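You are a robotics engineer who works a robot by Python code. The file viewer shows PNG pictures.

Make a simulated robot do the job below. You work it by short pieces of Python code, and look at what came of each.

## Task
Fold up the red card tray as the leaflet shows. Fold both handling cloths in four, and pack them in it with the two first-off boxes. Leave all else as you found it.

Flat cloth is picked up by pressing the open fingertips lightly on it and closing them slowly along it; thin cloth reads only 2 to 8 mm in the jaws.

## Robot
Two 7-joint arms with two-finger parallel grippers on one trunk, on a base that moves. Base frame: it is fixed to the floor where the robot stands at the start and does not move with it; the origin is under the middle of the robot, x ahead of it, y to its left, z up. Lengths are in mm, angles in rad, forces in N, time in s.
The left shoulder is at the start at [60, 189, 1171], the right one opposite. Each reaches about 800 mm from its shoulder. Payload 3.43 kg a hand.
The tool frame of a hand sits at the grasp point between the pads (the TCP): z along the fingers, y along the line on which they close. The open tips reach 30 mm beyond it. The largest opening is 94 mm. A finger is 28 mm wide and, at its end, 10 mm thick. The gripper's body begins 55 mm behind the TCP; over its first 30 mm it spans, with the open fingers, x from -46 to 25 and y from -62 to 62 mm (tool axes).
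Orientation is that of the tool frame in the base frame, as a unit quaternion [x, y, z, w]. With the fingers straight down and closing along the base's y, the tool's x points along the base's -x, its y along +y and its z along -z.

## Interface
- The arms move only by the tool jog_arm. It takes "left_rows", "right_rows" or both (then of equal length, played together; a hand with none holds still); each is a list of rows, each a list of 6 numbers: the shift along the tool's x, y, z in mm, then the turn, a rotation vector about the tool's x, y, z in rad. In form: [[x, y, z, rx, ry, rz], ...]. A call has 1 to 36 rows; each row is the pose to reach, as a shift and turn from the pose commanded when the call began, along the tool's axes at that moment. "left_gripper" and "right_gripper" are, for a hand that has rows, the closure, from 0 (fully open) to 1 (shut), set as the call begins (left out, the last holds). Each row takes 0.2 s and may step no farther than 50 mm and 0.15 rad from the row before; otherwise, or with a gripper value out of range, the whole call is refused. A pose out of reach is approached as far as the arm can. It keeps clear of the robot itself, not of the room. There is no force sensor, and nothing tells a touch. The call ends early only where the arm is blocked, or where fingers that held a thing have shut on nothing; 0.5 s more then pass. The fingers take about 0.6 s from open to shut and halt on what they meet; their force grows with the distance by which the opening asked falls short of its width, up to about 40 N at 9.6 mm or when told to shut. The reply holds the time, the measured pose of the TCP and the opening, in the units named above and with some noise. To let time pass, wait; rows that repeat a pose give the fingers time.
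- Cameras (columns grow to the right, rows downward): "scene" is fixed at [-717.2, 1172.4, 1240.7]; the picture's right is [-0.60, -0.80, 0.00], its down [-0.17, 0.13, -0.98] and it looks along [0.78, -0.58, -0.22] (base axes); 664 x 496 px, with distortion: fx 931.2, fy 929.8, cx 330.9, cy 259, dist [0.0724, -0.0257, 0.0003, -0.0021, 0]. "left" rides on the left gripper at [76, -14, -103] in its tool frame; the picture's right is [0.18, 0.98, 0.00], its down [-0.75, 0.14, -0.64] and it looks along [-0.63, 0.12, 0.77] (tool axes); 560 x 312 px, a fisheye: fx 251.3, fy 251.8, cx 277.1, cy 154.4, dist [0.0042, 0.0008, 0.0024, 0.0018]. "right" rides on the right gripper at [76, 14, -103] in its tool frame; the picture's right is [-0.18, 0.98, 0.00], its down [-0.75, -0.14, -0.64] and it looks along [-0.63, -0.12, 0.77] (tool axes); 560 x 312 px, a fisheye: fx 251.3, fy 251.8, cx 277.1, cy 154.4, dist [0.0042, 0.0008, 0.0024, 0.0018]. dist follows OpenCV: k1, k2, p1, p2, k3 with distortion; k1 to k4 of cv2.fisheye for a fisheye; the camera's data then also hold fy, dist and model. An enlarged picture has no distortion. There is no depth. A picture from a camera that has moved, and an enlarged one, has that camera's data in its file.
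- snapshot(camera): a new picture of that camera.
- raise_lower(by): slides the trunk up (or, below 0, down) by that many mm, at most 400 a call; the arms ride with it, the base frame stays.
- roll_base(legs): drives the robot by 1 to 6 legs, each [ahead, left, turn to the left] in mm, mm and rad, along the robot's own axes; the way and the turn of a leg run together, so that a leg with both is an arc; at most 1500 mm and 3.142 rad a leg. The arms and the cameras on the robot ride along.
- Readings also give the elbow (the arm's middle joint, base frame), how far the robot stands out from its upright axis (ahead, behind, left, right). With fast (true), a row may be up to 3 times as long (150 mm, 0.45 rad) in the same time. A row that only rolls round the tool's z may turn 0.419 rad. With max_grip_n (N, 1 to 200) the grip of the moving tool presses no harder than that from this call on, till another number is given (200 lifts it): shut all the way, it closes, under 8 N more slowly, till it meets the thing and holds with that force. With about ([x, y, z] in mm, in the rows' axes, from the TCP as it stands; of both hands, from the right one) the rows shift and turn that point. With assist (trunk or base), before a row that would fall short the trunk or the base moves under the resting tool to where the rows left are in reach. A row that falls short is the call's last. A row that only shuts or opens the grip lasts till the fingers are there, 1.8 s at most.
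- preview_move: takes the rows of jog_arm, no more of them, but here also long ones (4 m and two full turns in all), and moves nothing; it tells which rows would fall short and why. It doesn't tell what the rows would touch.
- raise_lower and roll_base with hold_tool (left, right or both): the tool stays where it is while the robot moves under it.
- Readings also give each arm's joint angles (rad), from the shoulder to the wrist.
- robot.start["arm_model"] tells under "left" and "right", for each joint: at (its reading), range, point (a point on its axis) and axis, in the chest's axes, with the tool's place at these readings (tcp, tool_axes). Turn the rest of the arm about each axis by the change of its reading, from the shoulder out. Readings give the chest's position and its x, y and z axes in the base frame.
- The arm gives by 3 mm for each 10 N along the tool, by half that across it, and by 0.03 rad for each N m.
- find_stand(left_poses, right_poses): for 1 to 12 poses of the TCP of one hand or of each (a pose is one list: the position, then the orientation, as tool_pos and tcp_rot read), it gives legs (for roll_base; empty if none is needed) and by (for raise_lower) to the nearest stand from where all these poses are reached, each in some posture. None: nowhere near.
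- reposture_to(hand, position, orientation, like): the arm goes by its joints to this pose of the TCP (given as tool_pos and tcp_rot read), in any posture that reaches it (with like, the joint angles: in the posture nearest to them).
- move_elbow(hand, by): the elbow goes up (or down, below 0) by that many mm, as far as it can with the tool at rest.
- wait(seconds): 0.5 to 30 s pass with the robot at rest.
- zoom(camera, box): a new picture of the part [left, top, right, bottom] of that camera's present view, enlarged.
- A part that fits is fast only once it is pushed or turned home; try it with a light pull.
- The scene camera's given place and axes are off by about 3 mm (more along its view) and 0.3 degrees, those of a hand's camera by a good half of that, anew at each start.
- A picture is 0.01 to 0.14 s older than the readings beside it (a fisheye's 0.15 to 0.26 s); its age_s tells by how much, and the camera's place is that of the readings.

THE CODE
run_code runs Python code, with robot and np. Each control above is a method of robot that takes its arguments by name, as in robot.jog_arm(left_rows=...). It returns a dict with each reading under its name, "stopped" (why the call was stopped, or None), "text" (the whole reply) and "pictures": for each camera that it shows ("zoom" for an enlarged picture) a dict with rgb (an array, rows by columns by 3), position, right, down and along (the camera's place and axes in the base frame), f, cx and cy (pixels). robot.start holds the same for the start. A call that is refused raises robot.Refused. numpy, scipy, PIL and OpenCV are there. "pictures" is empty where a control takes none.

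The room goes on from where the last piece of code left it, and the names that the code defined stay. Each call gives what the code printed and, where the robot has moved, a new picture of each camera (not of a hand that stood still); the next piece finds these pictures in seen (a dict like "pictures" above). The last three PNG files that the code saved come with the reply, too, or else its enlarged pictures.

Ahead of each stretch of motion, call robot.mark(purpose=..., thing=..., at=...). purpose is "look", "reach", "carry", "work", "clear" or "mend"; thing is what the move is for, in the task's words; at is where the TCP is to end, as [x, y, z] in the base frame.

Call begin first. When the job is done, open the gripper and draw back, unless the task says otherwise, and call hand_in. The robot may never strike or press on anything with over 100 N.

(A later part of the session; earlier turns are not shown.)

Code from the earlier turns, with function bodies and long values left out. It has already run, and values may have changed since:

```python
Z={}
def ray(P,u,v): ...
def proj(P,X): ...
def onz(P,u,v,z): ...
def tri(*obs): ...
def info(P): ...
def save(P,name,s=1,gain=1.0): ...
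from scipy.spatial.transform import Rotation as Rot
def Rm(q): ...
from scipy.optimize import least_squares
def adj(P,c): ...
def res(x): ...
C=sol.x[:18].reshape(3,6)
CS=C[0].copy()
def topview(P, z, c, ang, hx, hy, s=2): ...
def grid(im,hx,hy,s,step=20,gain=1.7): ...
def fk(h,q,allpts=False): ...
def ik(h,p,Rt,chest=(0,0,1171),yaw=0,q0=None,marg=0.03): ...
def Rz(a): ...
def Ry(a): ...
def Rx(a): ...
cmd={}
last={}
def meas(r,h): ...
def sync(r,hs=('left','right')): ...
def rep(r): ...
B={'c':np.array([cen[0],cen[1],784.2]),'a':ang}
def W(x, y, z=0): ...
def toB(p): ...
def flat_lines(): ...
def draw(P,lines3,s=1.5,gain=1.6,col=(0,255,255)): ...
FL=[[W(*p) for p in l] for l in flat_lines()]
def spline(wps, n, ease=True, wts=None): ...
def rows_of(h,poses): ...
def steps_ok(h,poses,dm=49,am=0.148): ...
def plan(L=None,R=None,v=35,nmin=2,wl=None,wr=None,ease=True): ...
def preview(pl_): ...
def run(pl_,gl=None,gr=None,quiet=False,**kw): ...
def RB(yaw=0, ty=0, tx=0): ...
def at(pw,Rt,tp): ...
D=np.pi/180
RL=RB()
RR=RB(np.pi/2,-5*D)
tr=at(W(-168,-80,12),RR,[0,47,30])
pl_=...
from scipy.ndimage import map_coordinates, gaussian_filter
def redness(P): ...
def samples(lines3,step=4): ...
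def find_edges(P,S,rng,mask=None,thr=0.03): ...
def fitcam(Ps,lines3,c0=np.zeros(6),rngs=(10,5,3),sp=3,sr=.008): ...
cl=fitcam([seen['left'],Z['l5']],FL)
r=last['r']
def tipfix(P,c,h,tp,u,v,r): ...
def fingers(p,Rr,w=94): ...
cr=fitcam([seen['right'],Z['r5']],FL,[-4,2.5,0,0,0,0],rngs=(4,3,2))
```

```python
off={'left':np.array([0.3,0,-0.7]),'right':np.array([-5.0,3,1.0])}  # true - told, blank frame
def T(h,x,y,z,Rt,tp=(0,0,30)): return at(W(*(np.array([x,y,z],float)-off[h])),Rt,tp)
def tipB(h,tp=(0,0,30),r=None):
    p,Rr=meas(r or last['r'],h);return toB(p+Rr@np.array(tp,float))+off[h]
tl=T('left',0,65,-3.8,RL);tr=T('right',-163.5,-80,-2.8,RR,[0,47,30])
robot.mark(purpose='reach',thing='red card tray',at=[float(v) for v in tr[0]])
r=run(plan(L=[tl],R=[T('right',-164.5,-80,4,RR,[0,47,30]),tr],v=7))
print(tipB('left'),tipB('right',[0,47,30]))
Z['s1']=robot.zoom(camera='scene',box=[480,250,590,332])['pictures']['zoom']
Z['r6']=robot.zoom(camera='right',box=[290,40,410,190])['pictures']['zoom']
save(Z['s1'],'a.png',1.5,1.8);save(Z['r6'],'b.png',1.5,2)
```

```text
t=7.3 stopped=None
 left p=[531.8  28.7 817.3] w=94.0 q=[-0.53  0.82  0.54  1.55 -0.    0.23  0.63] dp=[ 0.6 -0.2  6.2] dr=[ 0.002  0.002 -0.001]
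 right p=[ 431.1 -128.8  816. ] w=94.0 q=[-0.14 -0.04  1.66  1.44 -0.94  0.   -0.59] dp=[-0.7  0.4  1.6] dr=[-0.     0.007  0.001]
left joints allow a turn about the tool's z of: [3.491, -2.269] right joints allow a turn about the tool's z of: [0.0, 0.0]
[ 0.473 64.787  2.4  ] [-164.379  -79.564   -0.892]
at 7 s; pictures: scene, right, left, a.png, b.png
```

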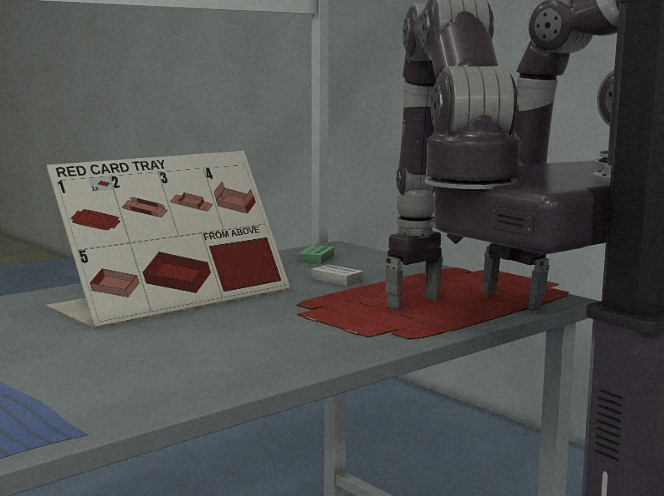

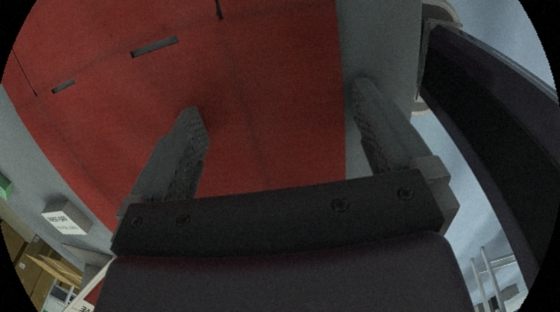

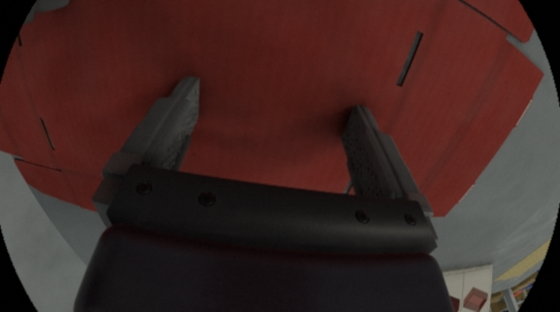

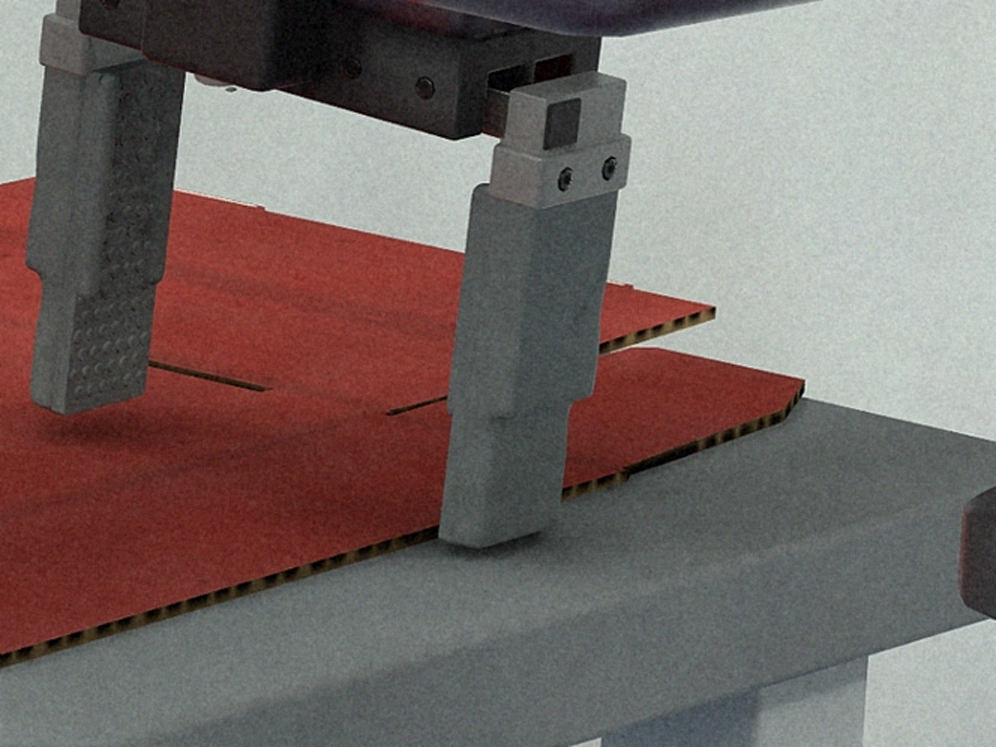

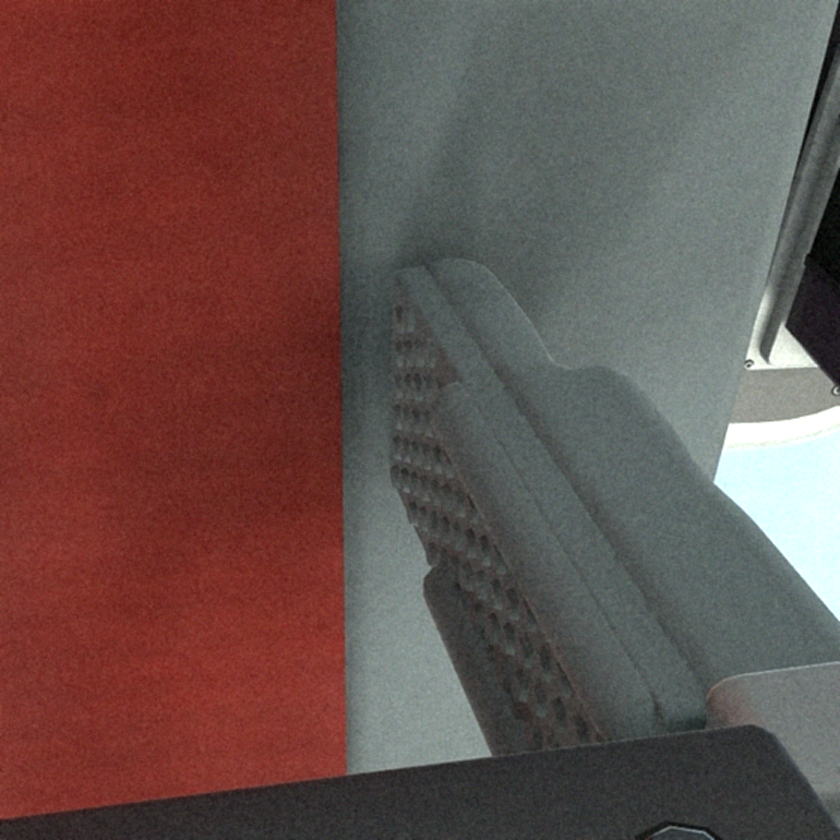

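```python
r=last['r']
Z['l5']=robot.zoom(camera='left',box=[130,0,420,200])['pictures']['zoom']
Z['r5']=robot.zoom(camera='right',box=[130,0,420,200])['pictures']['zoom']
cl=fitcam([seen['left'],Z['l5']],FL,cl,rngs=(4,3,2));cr=fitcam([seen['right'],Z['r5']],FL,cr,rngs=(4,3,2))
tipfix(Z['l5'],cl,'left',[14,47,30],404,316,r);tipfix(Z['l5'],cl,'left',[14,-47,30],164,272,r)
tipfix(Z['r5'],cr,'right',[14,47,30],403,275,r);tipfix(Z['r5'],cr,'right',[14,-47,30],161,319,r)
print(r['chest position'],r['chest axes'])
Z['s1']=robot.zoom(camera='scene',box=[510,285,560,322])['pictures']['zoom']
Z['s2']=robot.zoom(camera='scene',box=[380,280,450,325])['pictures']['zoom']
save(Z['s1'],'a.png',1.5,2);save(Z['s2'],'b.png',1.5,2)
```

```text
fit [ 0.297  1.372 -0.41  -0.003 -0.007  0.002] n 224 med 0.04
fit [-5.215  1.779  3.016  0.006  0.004 -0.003] n 242 med 0.1
left [14, 47, 30] told [-13.8 111.8   3.2] seen [-13.4 111.9   2.2]
left [14, -47, 30] told [-13.9  17.8   3. ] seen [-14.1  17.    2.8]
right [14, 47, 30] told [-159.4  -96.6   -1.9] seen [-165.8  -93.4    1.8]
right [14, -47, 30] told [-65.7 -96.4   5.7] seen [-70.6 -93.    9.3]
[150.0, 29.7, 1170.5] [[1.0, -0.0013, 0.0002], [0.0013, 1.0, 0.0003], [-0.0002, -0.0003, 1.0]]
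at 7 s; pictures: a.png, b.png
```

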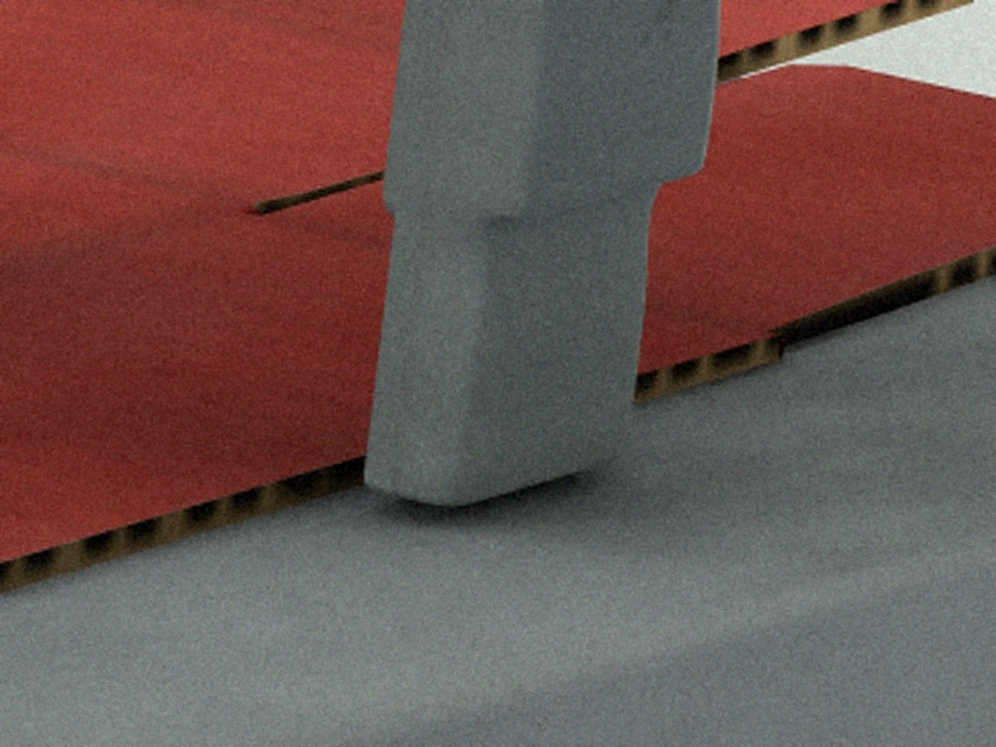

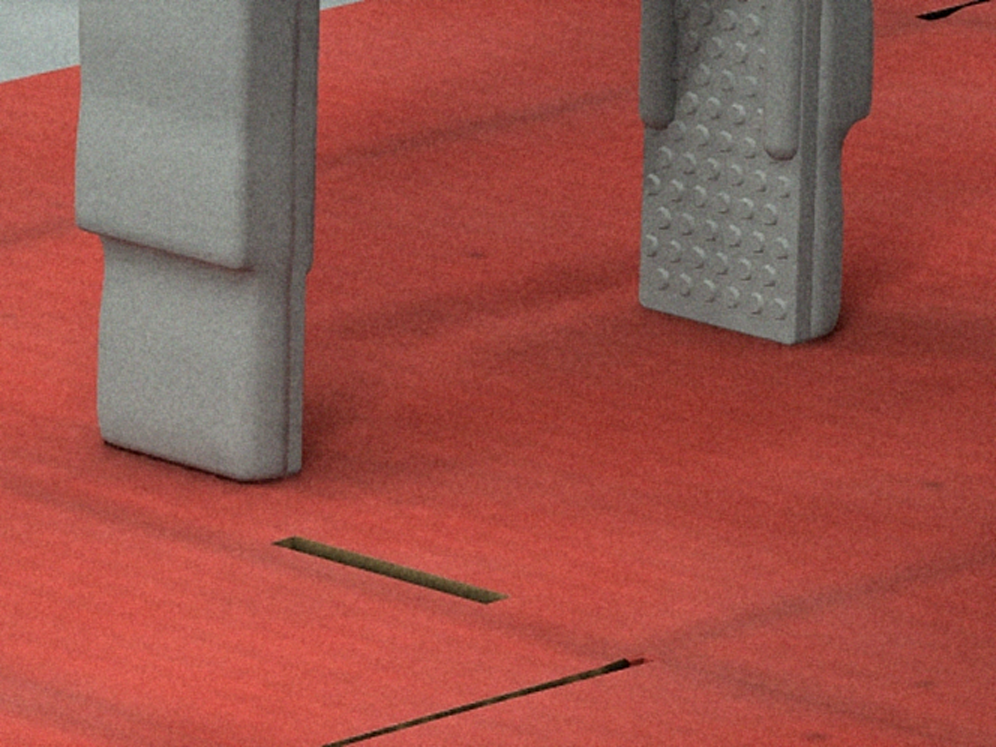

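```python
off['left']=np.array([0.3,0,-2.9]);off['right']=np.array([-6.0,3,1.6])
def cmdB(h,tp=(0,0,30)):
    p,Rr=cmd[h];return toB(p+Rr@np.array(tp,float))+off[h]
print(cmdB('right',[0,47,30]))
tr=T('right',-158.5,-80,-4.6,RR,[0,47,30])
robot.mark(purpose='work',thing='red card tray',at=[float(v) for v in tr[0]])
r=run({'right':[T('right',-162.5,-80,-4.4,RR,[0,47,30]),tr]})
print(tipB('left'),tipB('right',[0,47,30]))
Z['s1']=robot.zoom(camera='scene',box=[510,285,560,322])['pictures']['zoom']
Z['r6']=robot.zoom(camera='right',box=[290,40,410,190])['pictures']['zoom']
save(Z['s1'],'a.png',1.5,2);save(Z['r6'],'b.png',1.5,2)
```

```text
[-164.5  -80.    -2.2]
t=8.0 stopped=None
 left p=[531.8  28.7 817.3] w=94.0 q=[-0.53  0.82  0.54  1.55 -0.    0.23  0.63] dp=[ 0.6 -0.2  6.2] dr=[ 0.002  0.    -0.001]
 right p=[ 432.5 -128.3  813.9] w=94.0 q=[-0.14  0.02  1.61  1.45 -0.94  0.   -0.59] dp=[-5.3  0.3  1.9] dr=[-0.004  0.023 -0.002]
right joints allow a turn about the tool's z of: [6.283, -4.189]
[ 0.532 64.784  0.2  ] [-164.507  -79.133   -1.629]
at 8 s; pictures: scene, a.png, b.png
```

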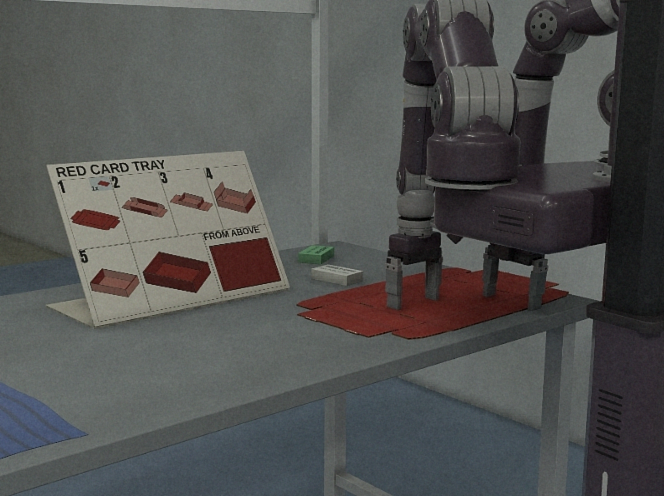

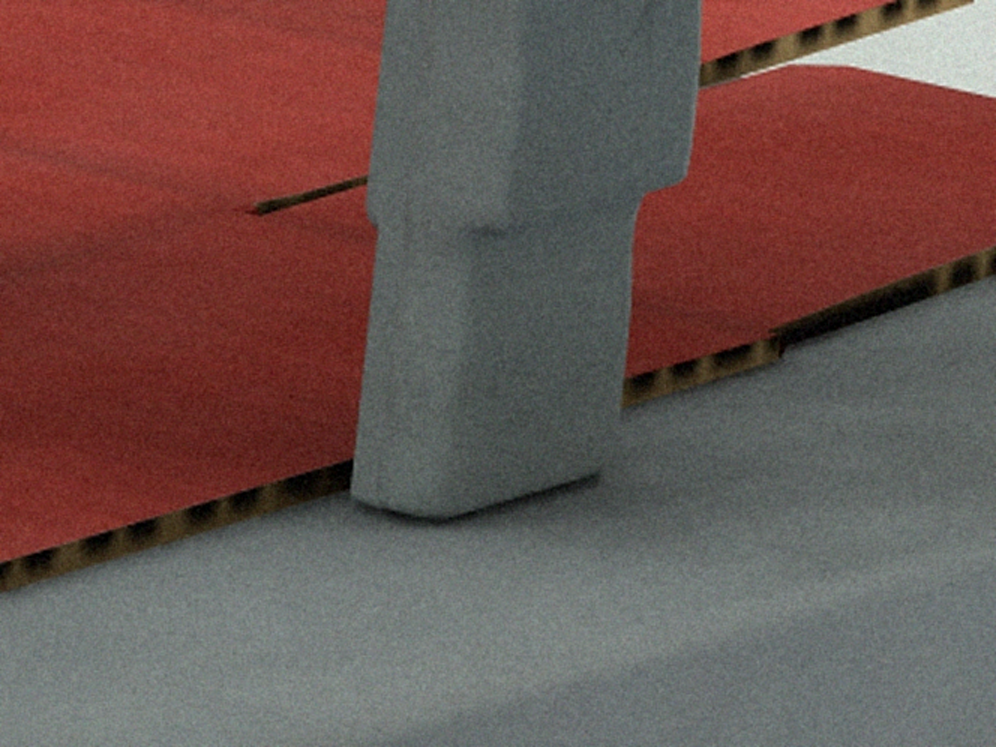

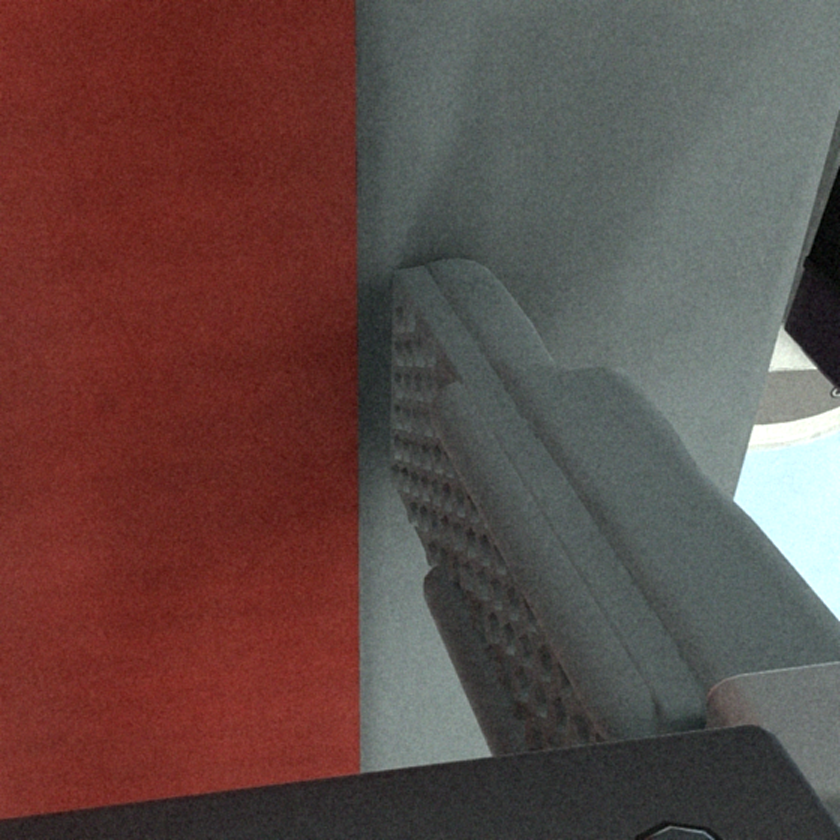

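```python
tr=T('right',-153,-80,-2.4,RR,[0,47,30])
r=run({'right':[T('right',-156.5,-80,-2.6,RR,[0,47,30]),tr]})
print(tipB('left'),tipB('right',[0,47,30]))
Z['s1']=robot.zoom(camera='scene',box=[510,285,560,322])['pictures']['zoom']
Z['r6']=robot.zoom(camera='right',box=[290,40,410,190])['pictures']['zoom']
save(Z['s1'],'a.png',1.5,2);save(Z['r6'],'b.png',1.5,2)
```

```text
t=8.9 stopped=None
 left p=[532.3  28.6 817.5] w=94.0 q=[-0.53  0.82  0.54  1.55 -0.    0.23  0.63] dp=[ 1.1 -0.3  6.4] dr=[ 0.002  0.    -0.001]
 right p=[ 438.1 -128.2  814. ] w=94.0 q=[-0.14  0.04  1.59  1.44 -0.94  0.   -0.59] dp=[-5.1 -0.1 -0.2] dr=[-0.004  0.018  0.001]
right joints allow a turn about the tool's z of: [6.283, -4.189]
[ 1.021 64.637  0.4  ] [-158.736  -79.703   -1.782]
at 9 s; pictures: scene, right, a.png, b.png
```

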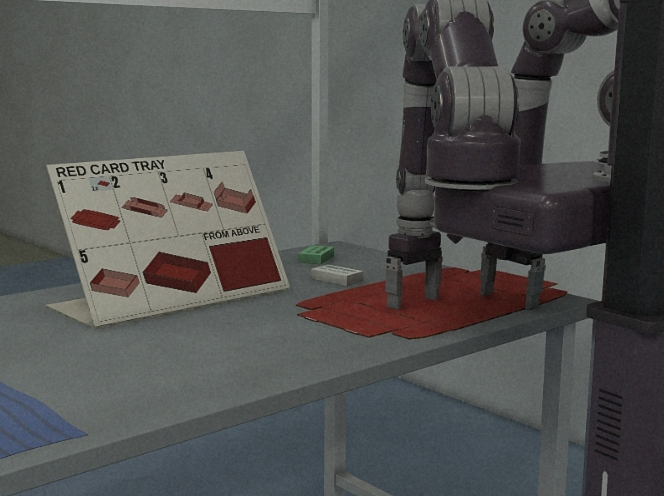

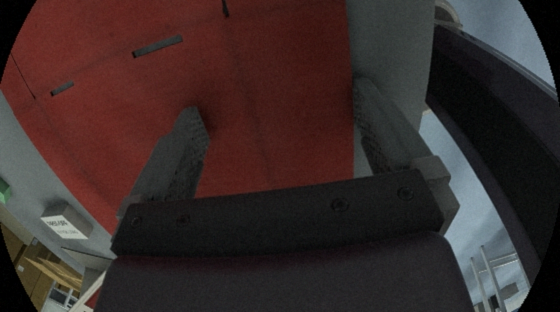

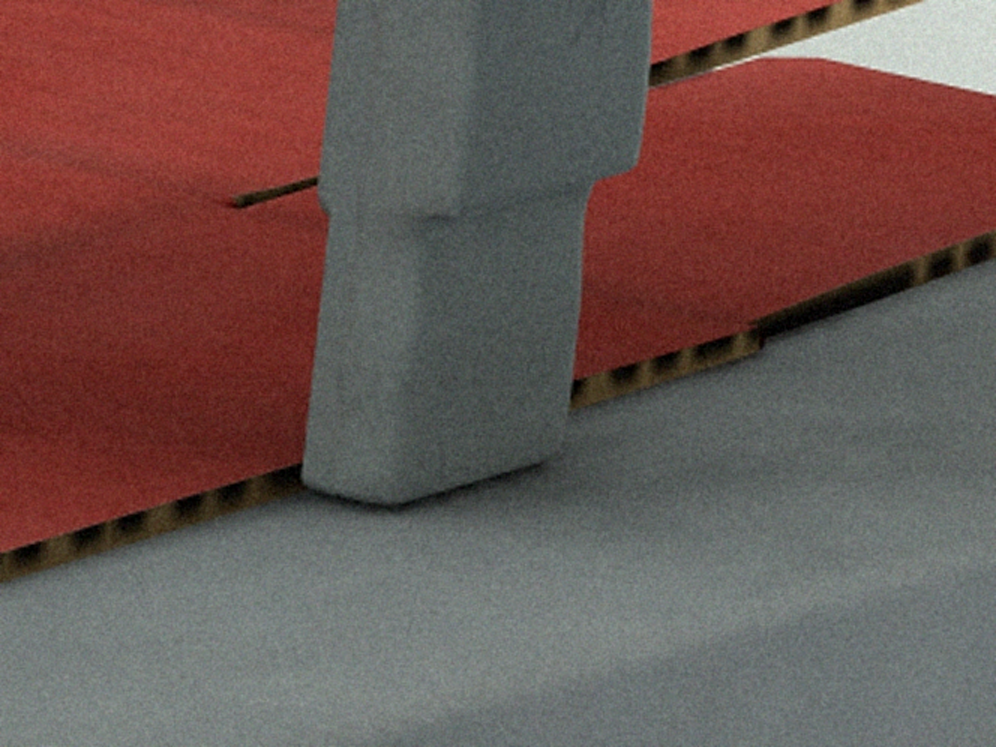

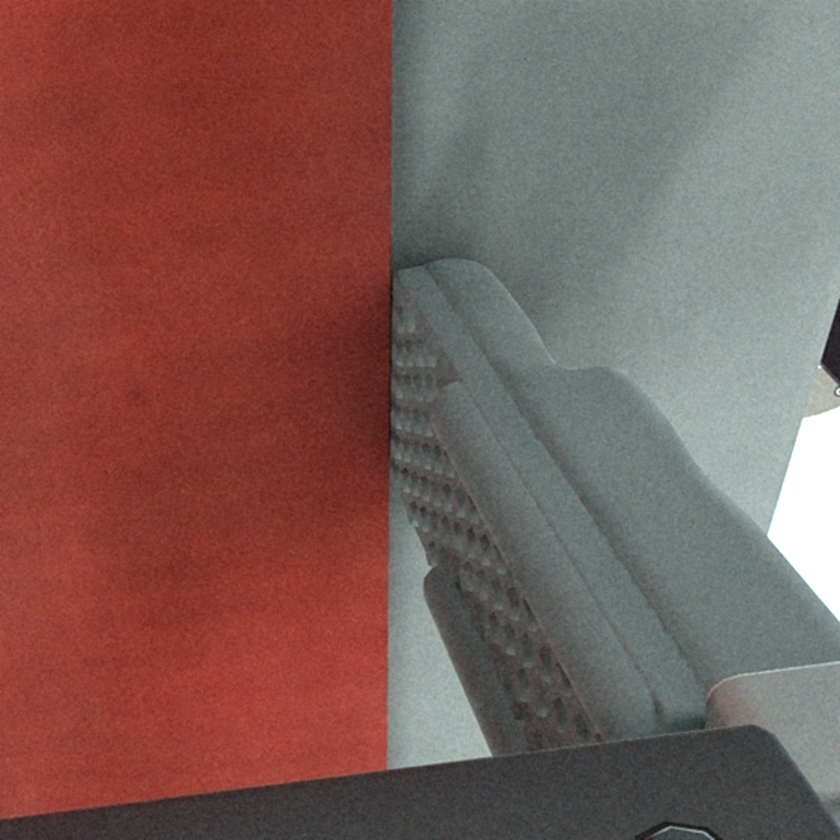

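```python
def arc1(th,pre=1.0):
    t=th*D
    return (-95.2-63.3*np.cos(t)+pre*5.7*np.cos(t)+1.5*np.sin(t), -1.8+63.3*np.sin(t)-pre*2.2*np.sin(t))
ps=[T('right',arc1(t)[0],-80,arc1(t)[1],RR,[0,47,30]) for t in(3,9,17,26,35)]
robot.mark(purpose='work',thing='red card tray',at=[float(v) for v in ps[-1][0]])
r=run({'right':ps})
print(tipB('left'),tipB('right',[0,47,30]))
Z['s1']=robot.zoom(camera='scene',box=[470,245,590,335])['pictures']['zoom']
Z['r6']=robot.zoom(camera='right',box=[290,40,410,190])['pictures']['zoom']
save(Z['s1'],'a.png',1.5,2);save(Z['r6'],'b.png',1,2)
```

```text
t=10.3 stopped=None
 left p=[532.6  27.8 817.4] w=94.0 q=[-0.53  0.82  0.54  1.55 -0.01  0.23  0.64] dp=[ 1.4 -1.1  6.3] dr=[ 0.002  0.    -0.001]
 right p=[ 452.9 -126.9  850.5] w=94.0 q=[-0.14  0.06  1.34  1.66 -0.94  0.   -0.59] dp=[-1.8  0.1  0.7] dr=[-0.     0.007  0.001]
right joints allow a turn about the tool's z of: [6.283, -4.189]
[ 1.244 63.812  0.3  ] [-143.497  -79.739   34.208]
at 10 s; pictures: scene, right, a.png, b.png
```

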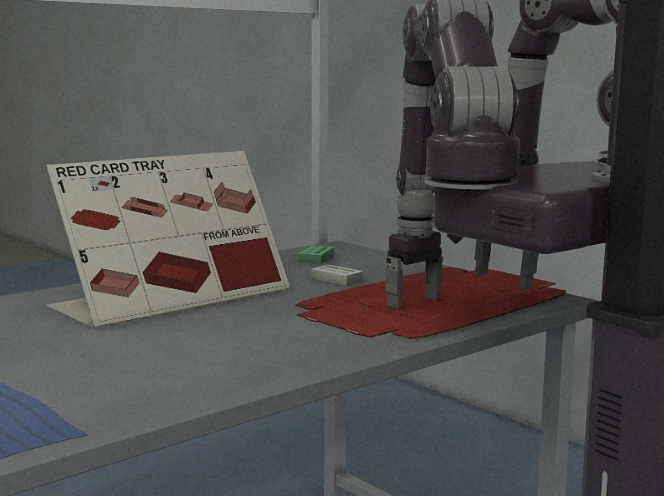

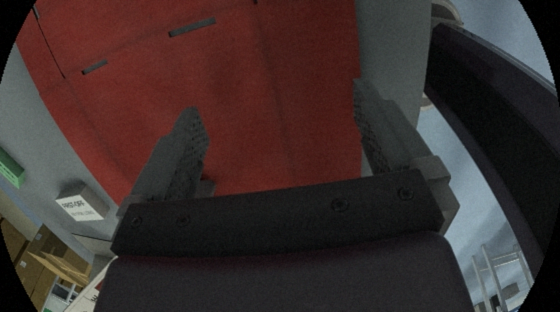

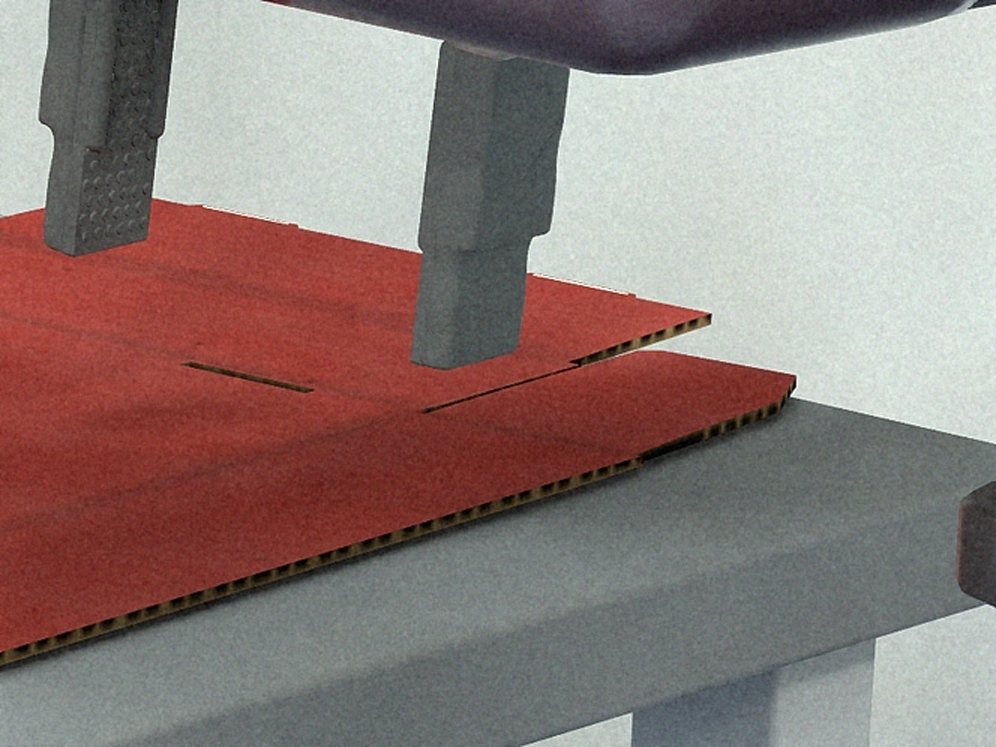

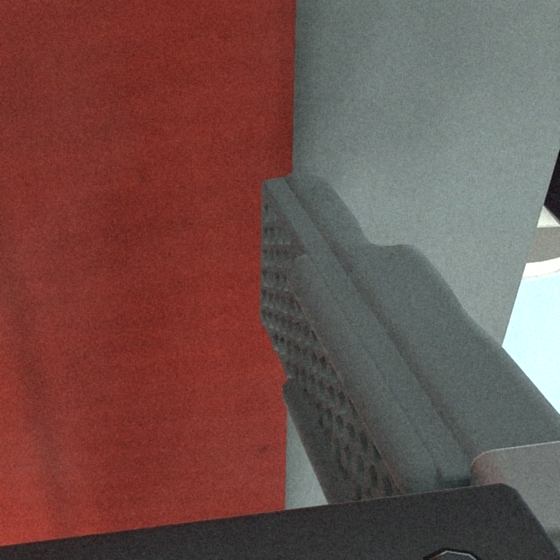

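```python
HX,HY,HE=97.0,143.0,140.0   # long crease, end crease, ear crease
HB1,HB2=206.5,213.5          # the two creases of the bridge
def rotab(P,p0,ax,a): return (Rot.from_rotvec(np.array(ax,float)*a).as_matrix()@(np.array(P,float)-p0).T).T+p0
ST=dict(N=0,F=0,NL=0,NR=0,FL=0,FR=0,Lo=0,Lb=0,Li=0,Ro=0,Rb=0,Ri=0)
def panel_tf(name,st,P):
    P=np.atleast_2d(np.array(P,float));zc=-1.5
    if name=='base': return P
    if name in('N','F','NL','NR','FL','FR'):
        sx=-1 if name[0]=='N' else 1
        if len(name)==2:
            sy=1 if name[1]=='L' else -1
            P=rotab(P,np.array([0,sy*HE,zc]),[sy,0,0],st[name]*D)
        return rotab(P,np.array([sx*HX,0,zc]),[0,-sx,0],st[name[0]]*D)
    sy=1 if name[0]=='L' else -1;e=name[0]
    if name[1]=='i': P=rotab(P,np.array([0,sy*HB2,zc]),[sy,0,0],st[e+'i']*D)
    if name[1] in 'ib': P=rotab(P,np.array([0,sy*HB1,zc]),[sy,0,0],st[e+'b']*D)
    return rotab(P,np.array([0,sy*HY,zc]),[sy,0,0],st[e+'o']*D)
def model(st,z=0,only=None,creases=True):
    L=[]
    def add(n,l):
        if only is None or n in only: L.append(np.array([W(*p) for p in panel_tf(n,st,[(a,b,z) for a,b in l])]))
    for sx,w in((-1,'N'),(1,'F')):
        add(w,[(sx*159.7,-140),(sx*159.7,140)])
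        if creases: add(w,[(sx*159.7,140),(sx*HX,140),(sx*HX,-140),(sx*159.7,-140)])
        for sy,e in((1,'L'),(-1,'R')):
            add(w+e,[(sx*a,sy*b) for a,b in[(158,140),(153.5,206),(142,231.3),(104,231.3),(100,227.5),(100,140)]])
            add('base',[(sx*a,sy*b) for a,b in[(33.3,134),(69.6,134),(69.6,138.3),(33.3,138.3),(33.3,134)]])
            add(e+'o',[(sx*98.5,sy*HY),(sx*98.5,sy*206.3),(sx*94.5,sy*206.3)])
            add(e+'i',[(sx*94.3,sy*HB2),(sx*91.3,sy*273.5),(sx*68,sy*273.5),(sx*67,sy*276.3),(sx*36,sy*276.3),(sx*35,sy*273.5),(0,sy*273.5)])
    if creases:
        for sy,e in((1,'L'),(-1,'R')):
            add(e+'o',[(-98.5,sy*HY),(98.5,sy*HY)]);add(e+'b',[(-94.5,sy*HB1),(94.5,sy*HB1),(94.3,sy*HB2),(-94.3,sy*HB2),(-94.5,sy*HB1)])
    return L
def zs(box): return adj(robot.zoom(camera='scene',box=box)['pictures']['zoom'],CS)
def fitpose(Ps,st,keys=(),only=None,rngs=(8,4,2.5),pose=True,z=0):
    a0=B['a'];c0=B['c'].copy();st0=dict(st);x=np.zeros(3+len(keys))
    def setx(x):
        B['c']=c0+[x[0],x[1],0];B['a']=a0+x[2]*D
        for i,k in enumerate(keys): st[k]=st0[k]+x[3+i]
        return samples(model(st,z,only,False),4.0001)
    for rg in rngs:
        S=setx(x);E=[find_edges(P,S,rg) for P in Ps]
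        def f(x):
            S=setx(x);r=[]
            for P,e in zip(Ps,E):
                if e: r.append(((proj(P,S[[q[0] for q in e],:3])-np.array([q[1] for q in e]))*np.array([q[2] for q in e])).sum(1))
            return np.r_[np.concatenate(r),x[:3]*(0.05 if pose else 1e3),x[3:]*0.02]
        s=least_squares(f,x,loss='cauchy',f_scale=0.8,diff_step=None);x=s.x
    setx(x);print('moved',x[:3].round(2),{k:round(st[k],1) for k in keys},'n',len(s.fun),'med',np.median(np.abs(s.fun)).round(2))
Pa=zs([285,220,595,380]);Pb=zs([285,255,445,365]);Pc=zs([430,240,590,350])
fitpose([Pa,Pb,Pc],ST,keys=('N','F','NR','FR','NL','FL','Ro','Lo'))
save(draw(Pb,model(ST)),'a.png');save(draw(Pc,model(ST)),'b.png')
save(zs([440,290,500,335]),'c.png',1.3,2)
```

```text
moved [ 4.47 -0.66  0.92] {'N': np.float64(0.4), 'F': np.float64(-0.3), 'NR': np.float64(-0.2), 'FR': np.float64(-0.2), 'NL': np.float64(-0.2), 'FL': np.float64(-0.2), 'Ro': np.float64(-0.4), 'Lo': np.float64(-0.4)} n 1082 med 0.47
at 10 s; pictures: a.png, b.png, c.png
```

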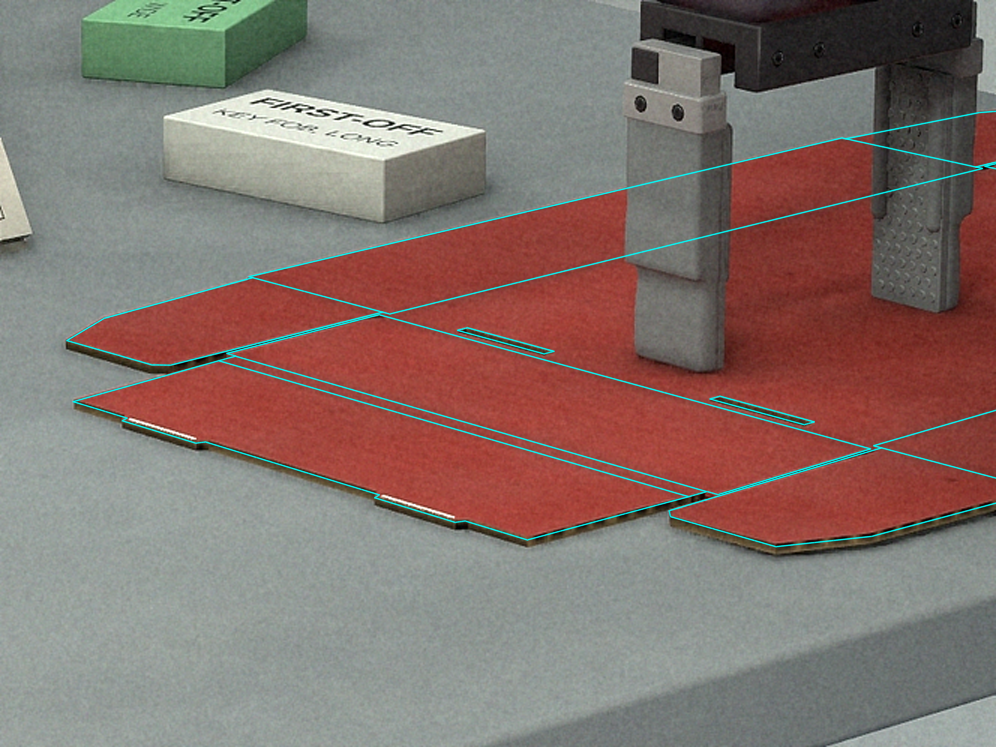

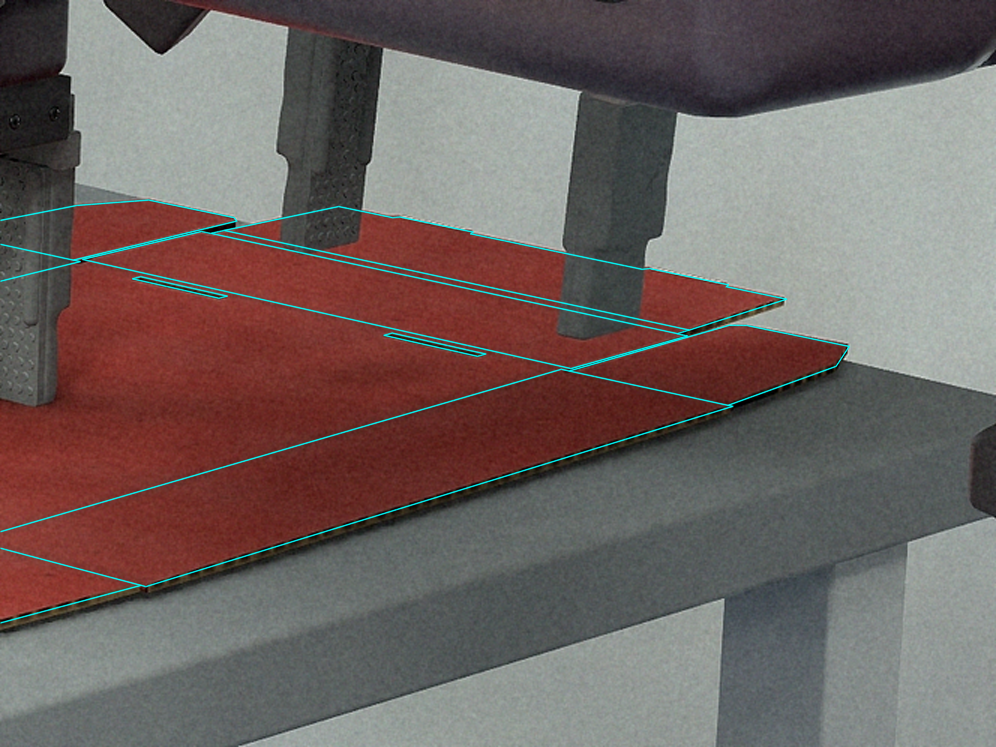

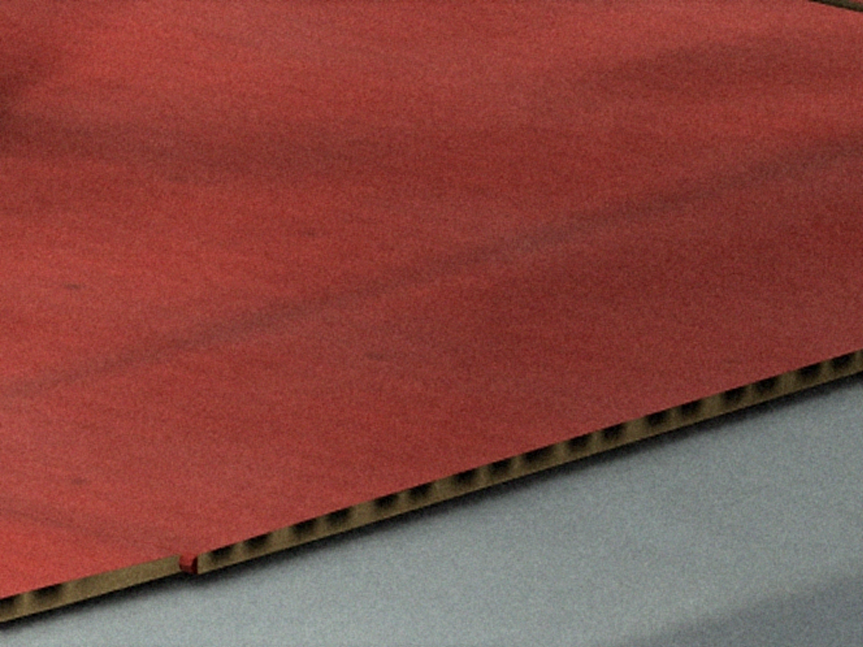

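```python
for k in ST: ST[k]=0
ST['N']=1.4
off['right']=np.array([-5.3,3,1.6])
RR=RB(np.pi/2,-5*D);PE=[0,47,30]
tl=(cmd['left'][0]+[0,0,-3.5],cmd['left'][1])
wp=[T('right',-166,-68,16,RR,PE),T('right',-166,-62,2,RR,PE)]
pl_=plan(L=[tl],R=wp,v=14)
ex_=[T('right',-162,-62,-2.2,RR,PE),T('right',-157,-62,-2.3,RR,PE),T('right',-151.7,-62,-2.3,RR,PE)]
pl_['right']+=ex_;pl_['left']+=[tl]*3
robot.mark(purpose='mend',thing='red card tray',at=[float(v) for v in ex_[-1][0]])
r=run(pl_)
print(tipB('left'),tipB('right',PE))
Pa=zs([285,220,595,380]);Pb=zs([285,255,445,365]);Pc=zs([430,240,590,350])
fitpose([Pa,Pb,Pc],ST)
Z['r6']=robot.zoom(camera='right',box=[290,40,410,190])['pictures']['zoom']
save(zs([495,288,545,325]),'a.png',1.2,2);save(Z['r6'],'b.png',1,2)
```

```text
t=12.0 stopped=None
 left p=[533.   28.2 817.4] w=94.0 q=[-0.53  0.82  0.54  1.55 -0.    0.23  0.63] dp=[ 1.8 -0.7  9.8] dr=[ 0.002 -0.002  0.001]
 right p=[ 442.2 -113.1  814.2] w=94.0 q=[-0.2   0.08  1.54  1.44 -0.91  0.01 -0.57] dp=[-5.6 -0.8 -0.1] dr=[-0.003  0.019  0.001]
left joints allow a turn about the tool's z of: [3.491, -2.269] right joints allow a turn about the tool's z of: [6.283, -4.363]
[-1.598 65.29   0.3  ] [-158.008  -62.209   -1.522]
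moved [-0.25  3.19  0.81] {} n 1003 med 0.51
at 12 s; pictures: scene, right, a.png, b.png
```

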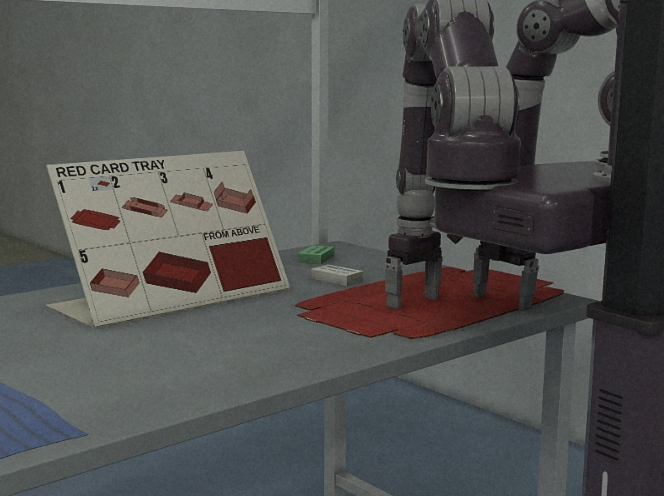

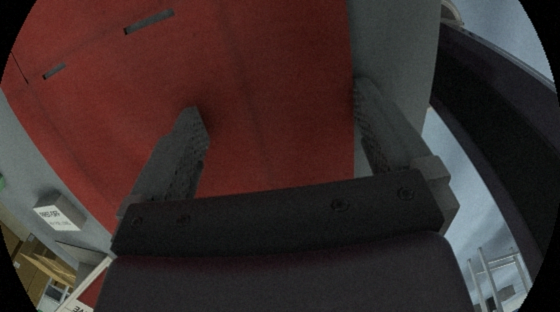

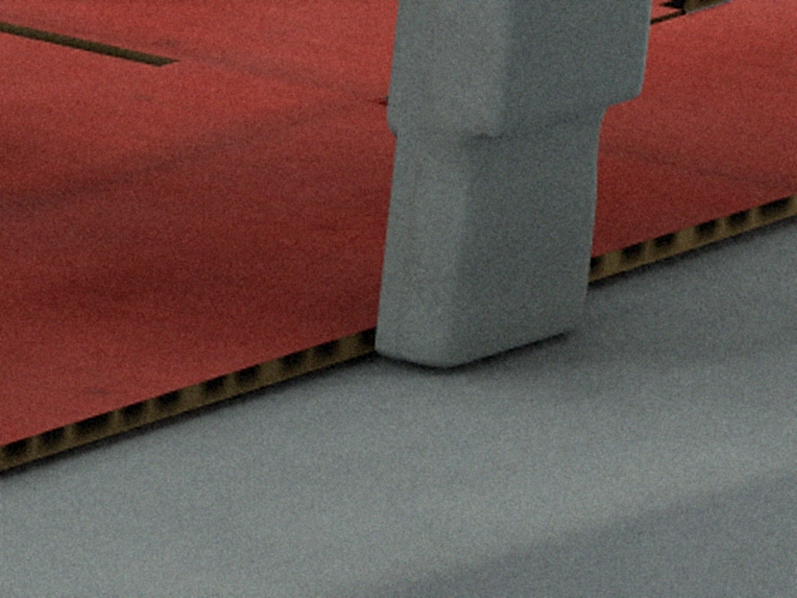

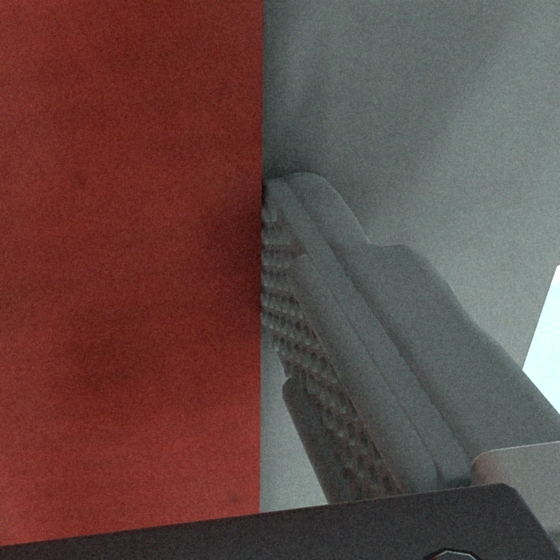

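```python
def snap(c): return robot.snapshot(camera=c)['pictures'][c]
def zh(c,box=[130,0,420,200]): return robot.zoom(camera=c,box=box)['pictures']['zoom']
Pl=adj(snap('left'),cl);Pl2=adj(zh('left'),cl);Pr=adj(snap('right'),np.array([-4.9,2.5,1.3,0,0,-.002]));Pr2=adj(zh('right'),np.array([-4.9,2.5,1.3,0,0,-.002]))
print(B)
fitpose([Pl,Pl2],ST,rngs=(5,3,2));print(B)
fitpose([Pr,Pr2],ST,keys=('N',),rngs=(5,3,2));print(B)
save(draw(Pl,model(ST),2),'a.png');save(draw(Pr2,model(ST),1.5),'b.png');save(draw(Pb,model(ST)),'c.png')
print(tipB('left'),tipB('right',PE))
```

```text
{'c': array([541.923, -33.226, 784.2  ]), 'a': np.float64(0.1251603363192898)}
moved [-0.06 -1.45 -0.39] {} n 220 med 0.05
{'c': array([541.865, -34.679, 784.2  ]), 'a': np.float64(0.11843615903480995)}
moved [ 0.45 -0.41  0.12] {'N': np.float64(-5.5)} n 224 med 0.1
{'c': array([542.314, -35.084, 784.2  ]), 'a': np.float64(0.12059272908201578)}
[-1.269 64.     0.3  ] [-158.926  -62.045   -1.522]
at 12 s; pictures: a.png, b.png, c.png
```

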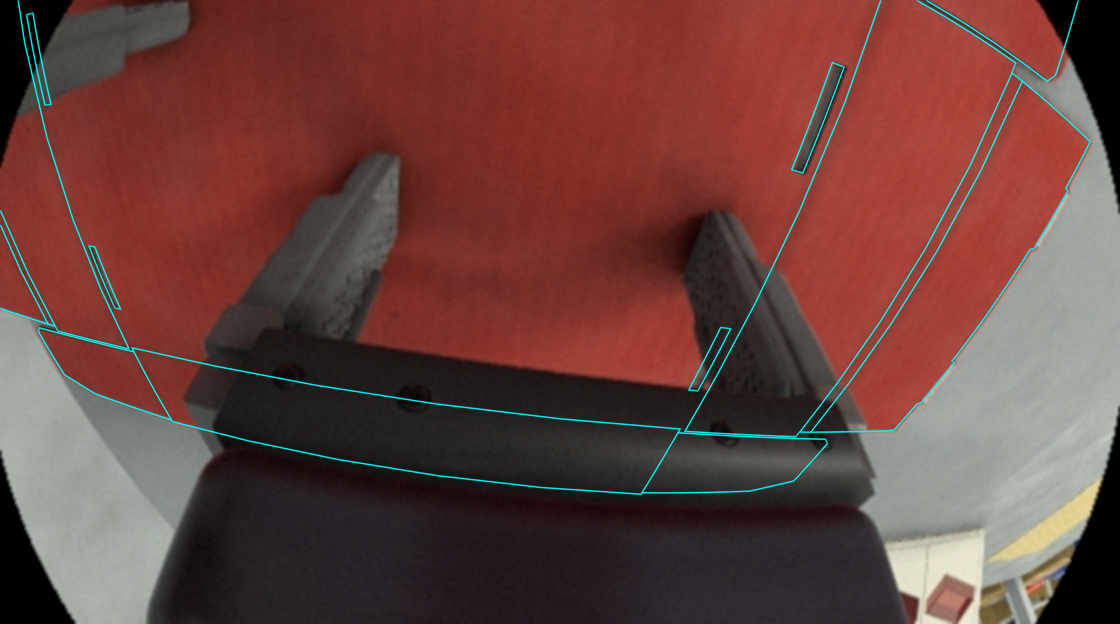

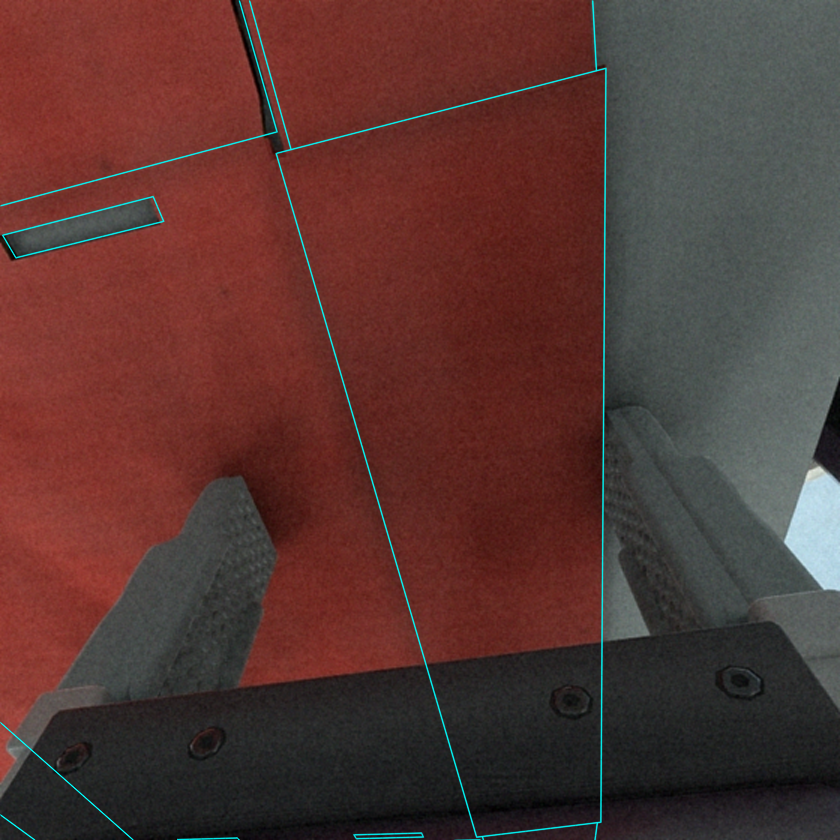

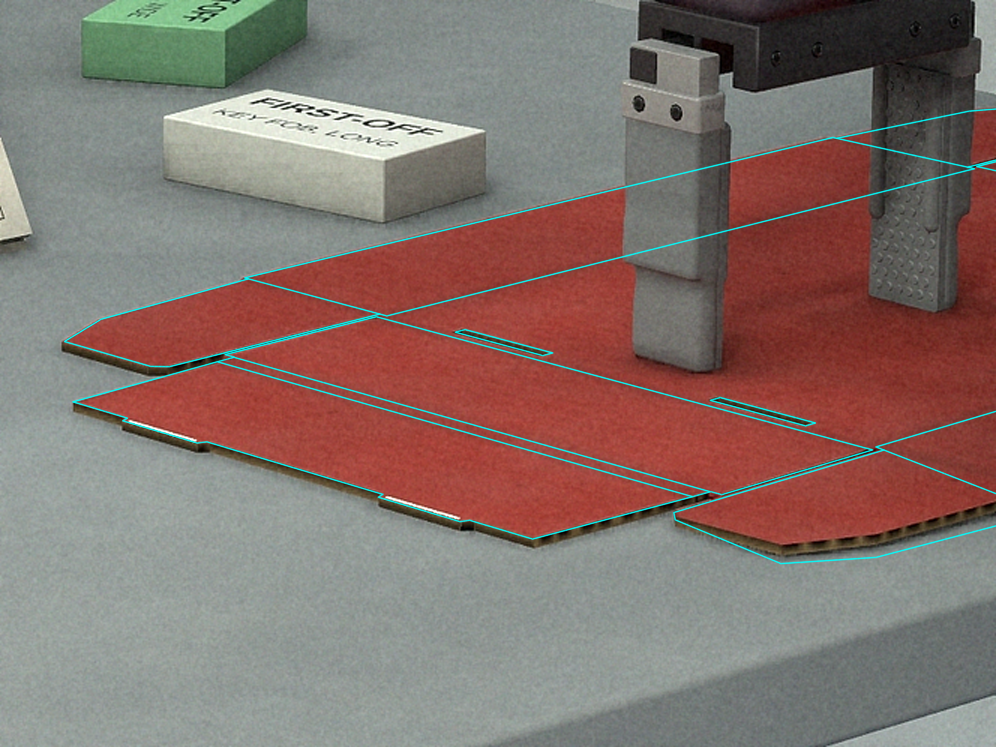

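```python
ST['N']=1.4;B['c']=np.array([542.1,-34.8,784.2]);B['a']=0.1195
print(cmdB('right',PE))
def arc1(th,pre):
    t=th*D
    return (-97-62.7*np.cos(t)-1.5*np.sin(t)+pre*np.cos(t)+2.0*np.sin(t), -2.3+62.7*np.sin(t)-0.35*pre*np.sin(t))
ps=[T('right',arc1(t,p)[0],-62,arc1(t,p)[1],RR,PE) for t,p in((3,9),(8,10),(15,10.5))]
robot.mark(purpose='work',thing='red card tray',at=[float(v) for v in ps[-1][0]])
r=run({'right':ps})
Pl=adj(snap('left'),cl);Pl2=adj(zh('left'),cl)
fitpose([Pl,Pl2],ST,rngs=(6,3,2),only=['base','Lo','Li','F','FL','FR'])
print(tipB('left'),tipB('right',PE))
Z['r6']=robot.zoom(camera='right',box=[290,40,410,190])['pictures']['zoom']
save(zs([480,270,560,330]),'a.png',1.5,2);save(Z['r6'],'b.png',1,2)
```

```text
[-152.366  -62.364   -2.3  ]
t=13.1 stopped=None
 left p=[533.   27.9 817.3] w=94.0 q=[-0.53  0.82  0.54  1.55 -0.01  0.23  0.64] dp=[ 1.8 -1.   9.7] dr=[ 0.002 -0.002 -0.001]
 right p=[ 451.3 -110.7  830.7] w=94.0 q=[-0.21  0.08  1.45  1.53 -0.91  0.01 -0.57] dp=[-1.5  0.7  1.1] dr=[-0.001  0.006 -0.002]
right joints allow a turn about the tool's z of: [6.283, -4.363]
moved [3.46 1.09 1.17] {} n 229 med 0.48
[-3.476 62.817  0.2  ] [-153.789  -58.71    14.407]
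at 13 s; pictures: scene, right, a.png, b.png
```

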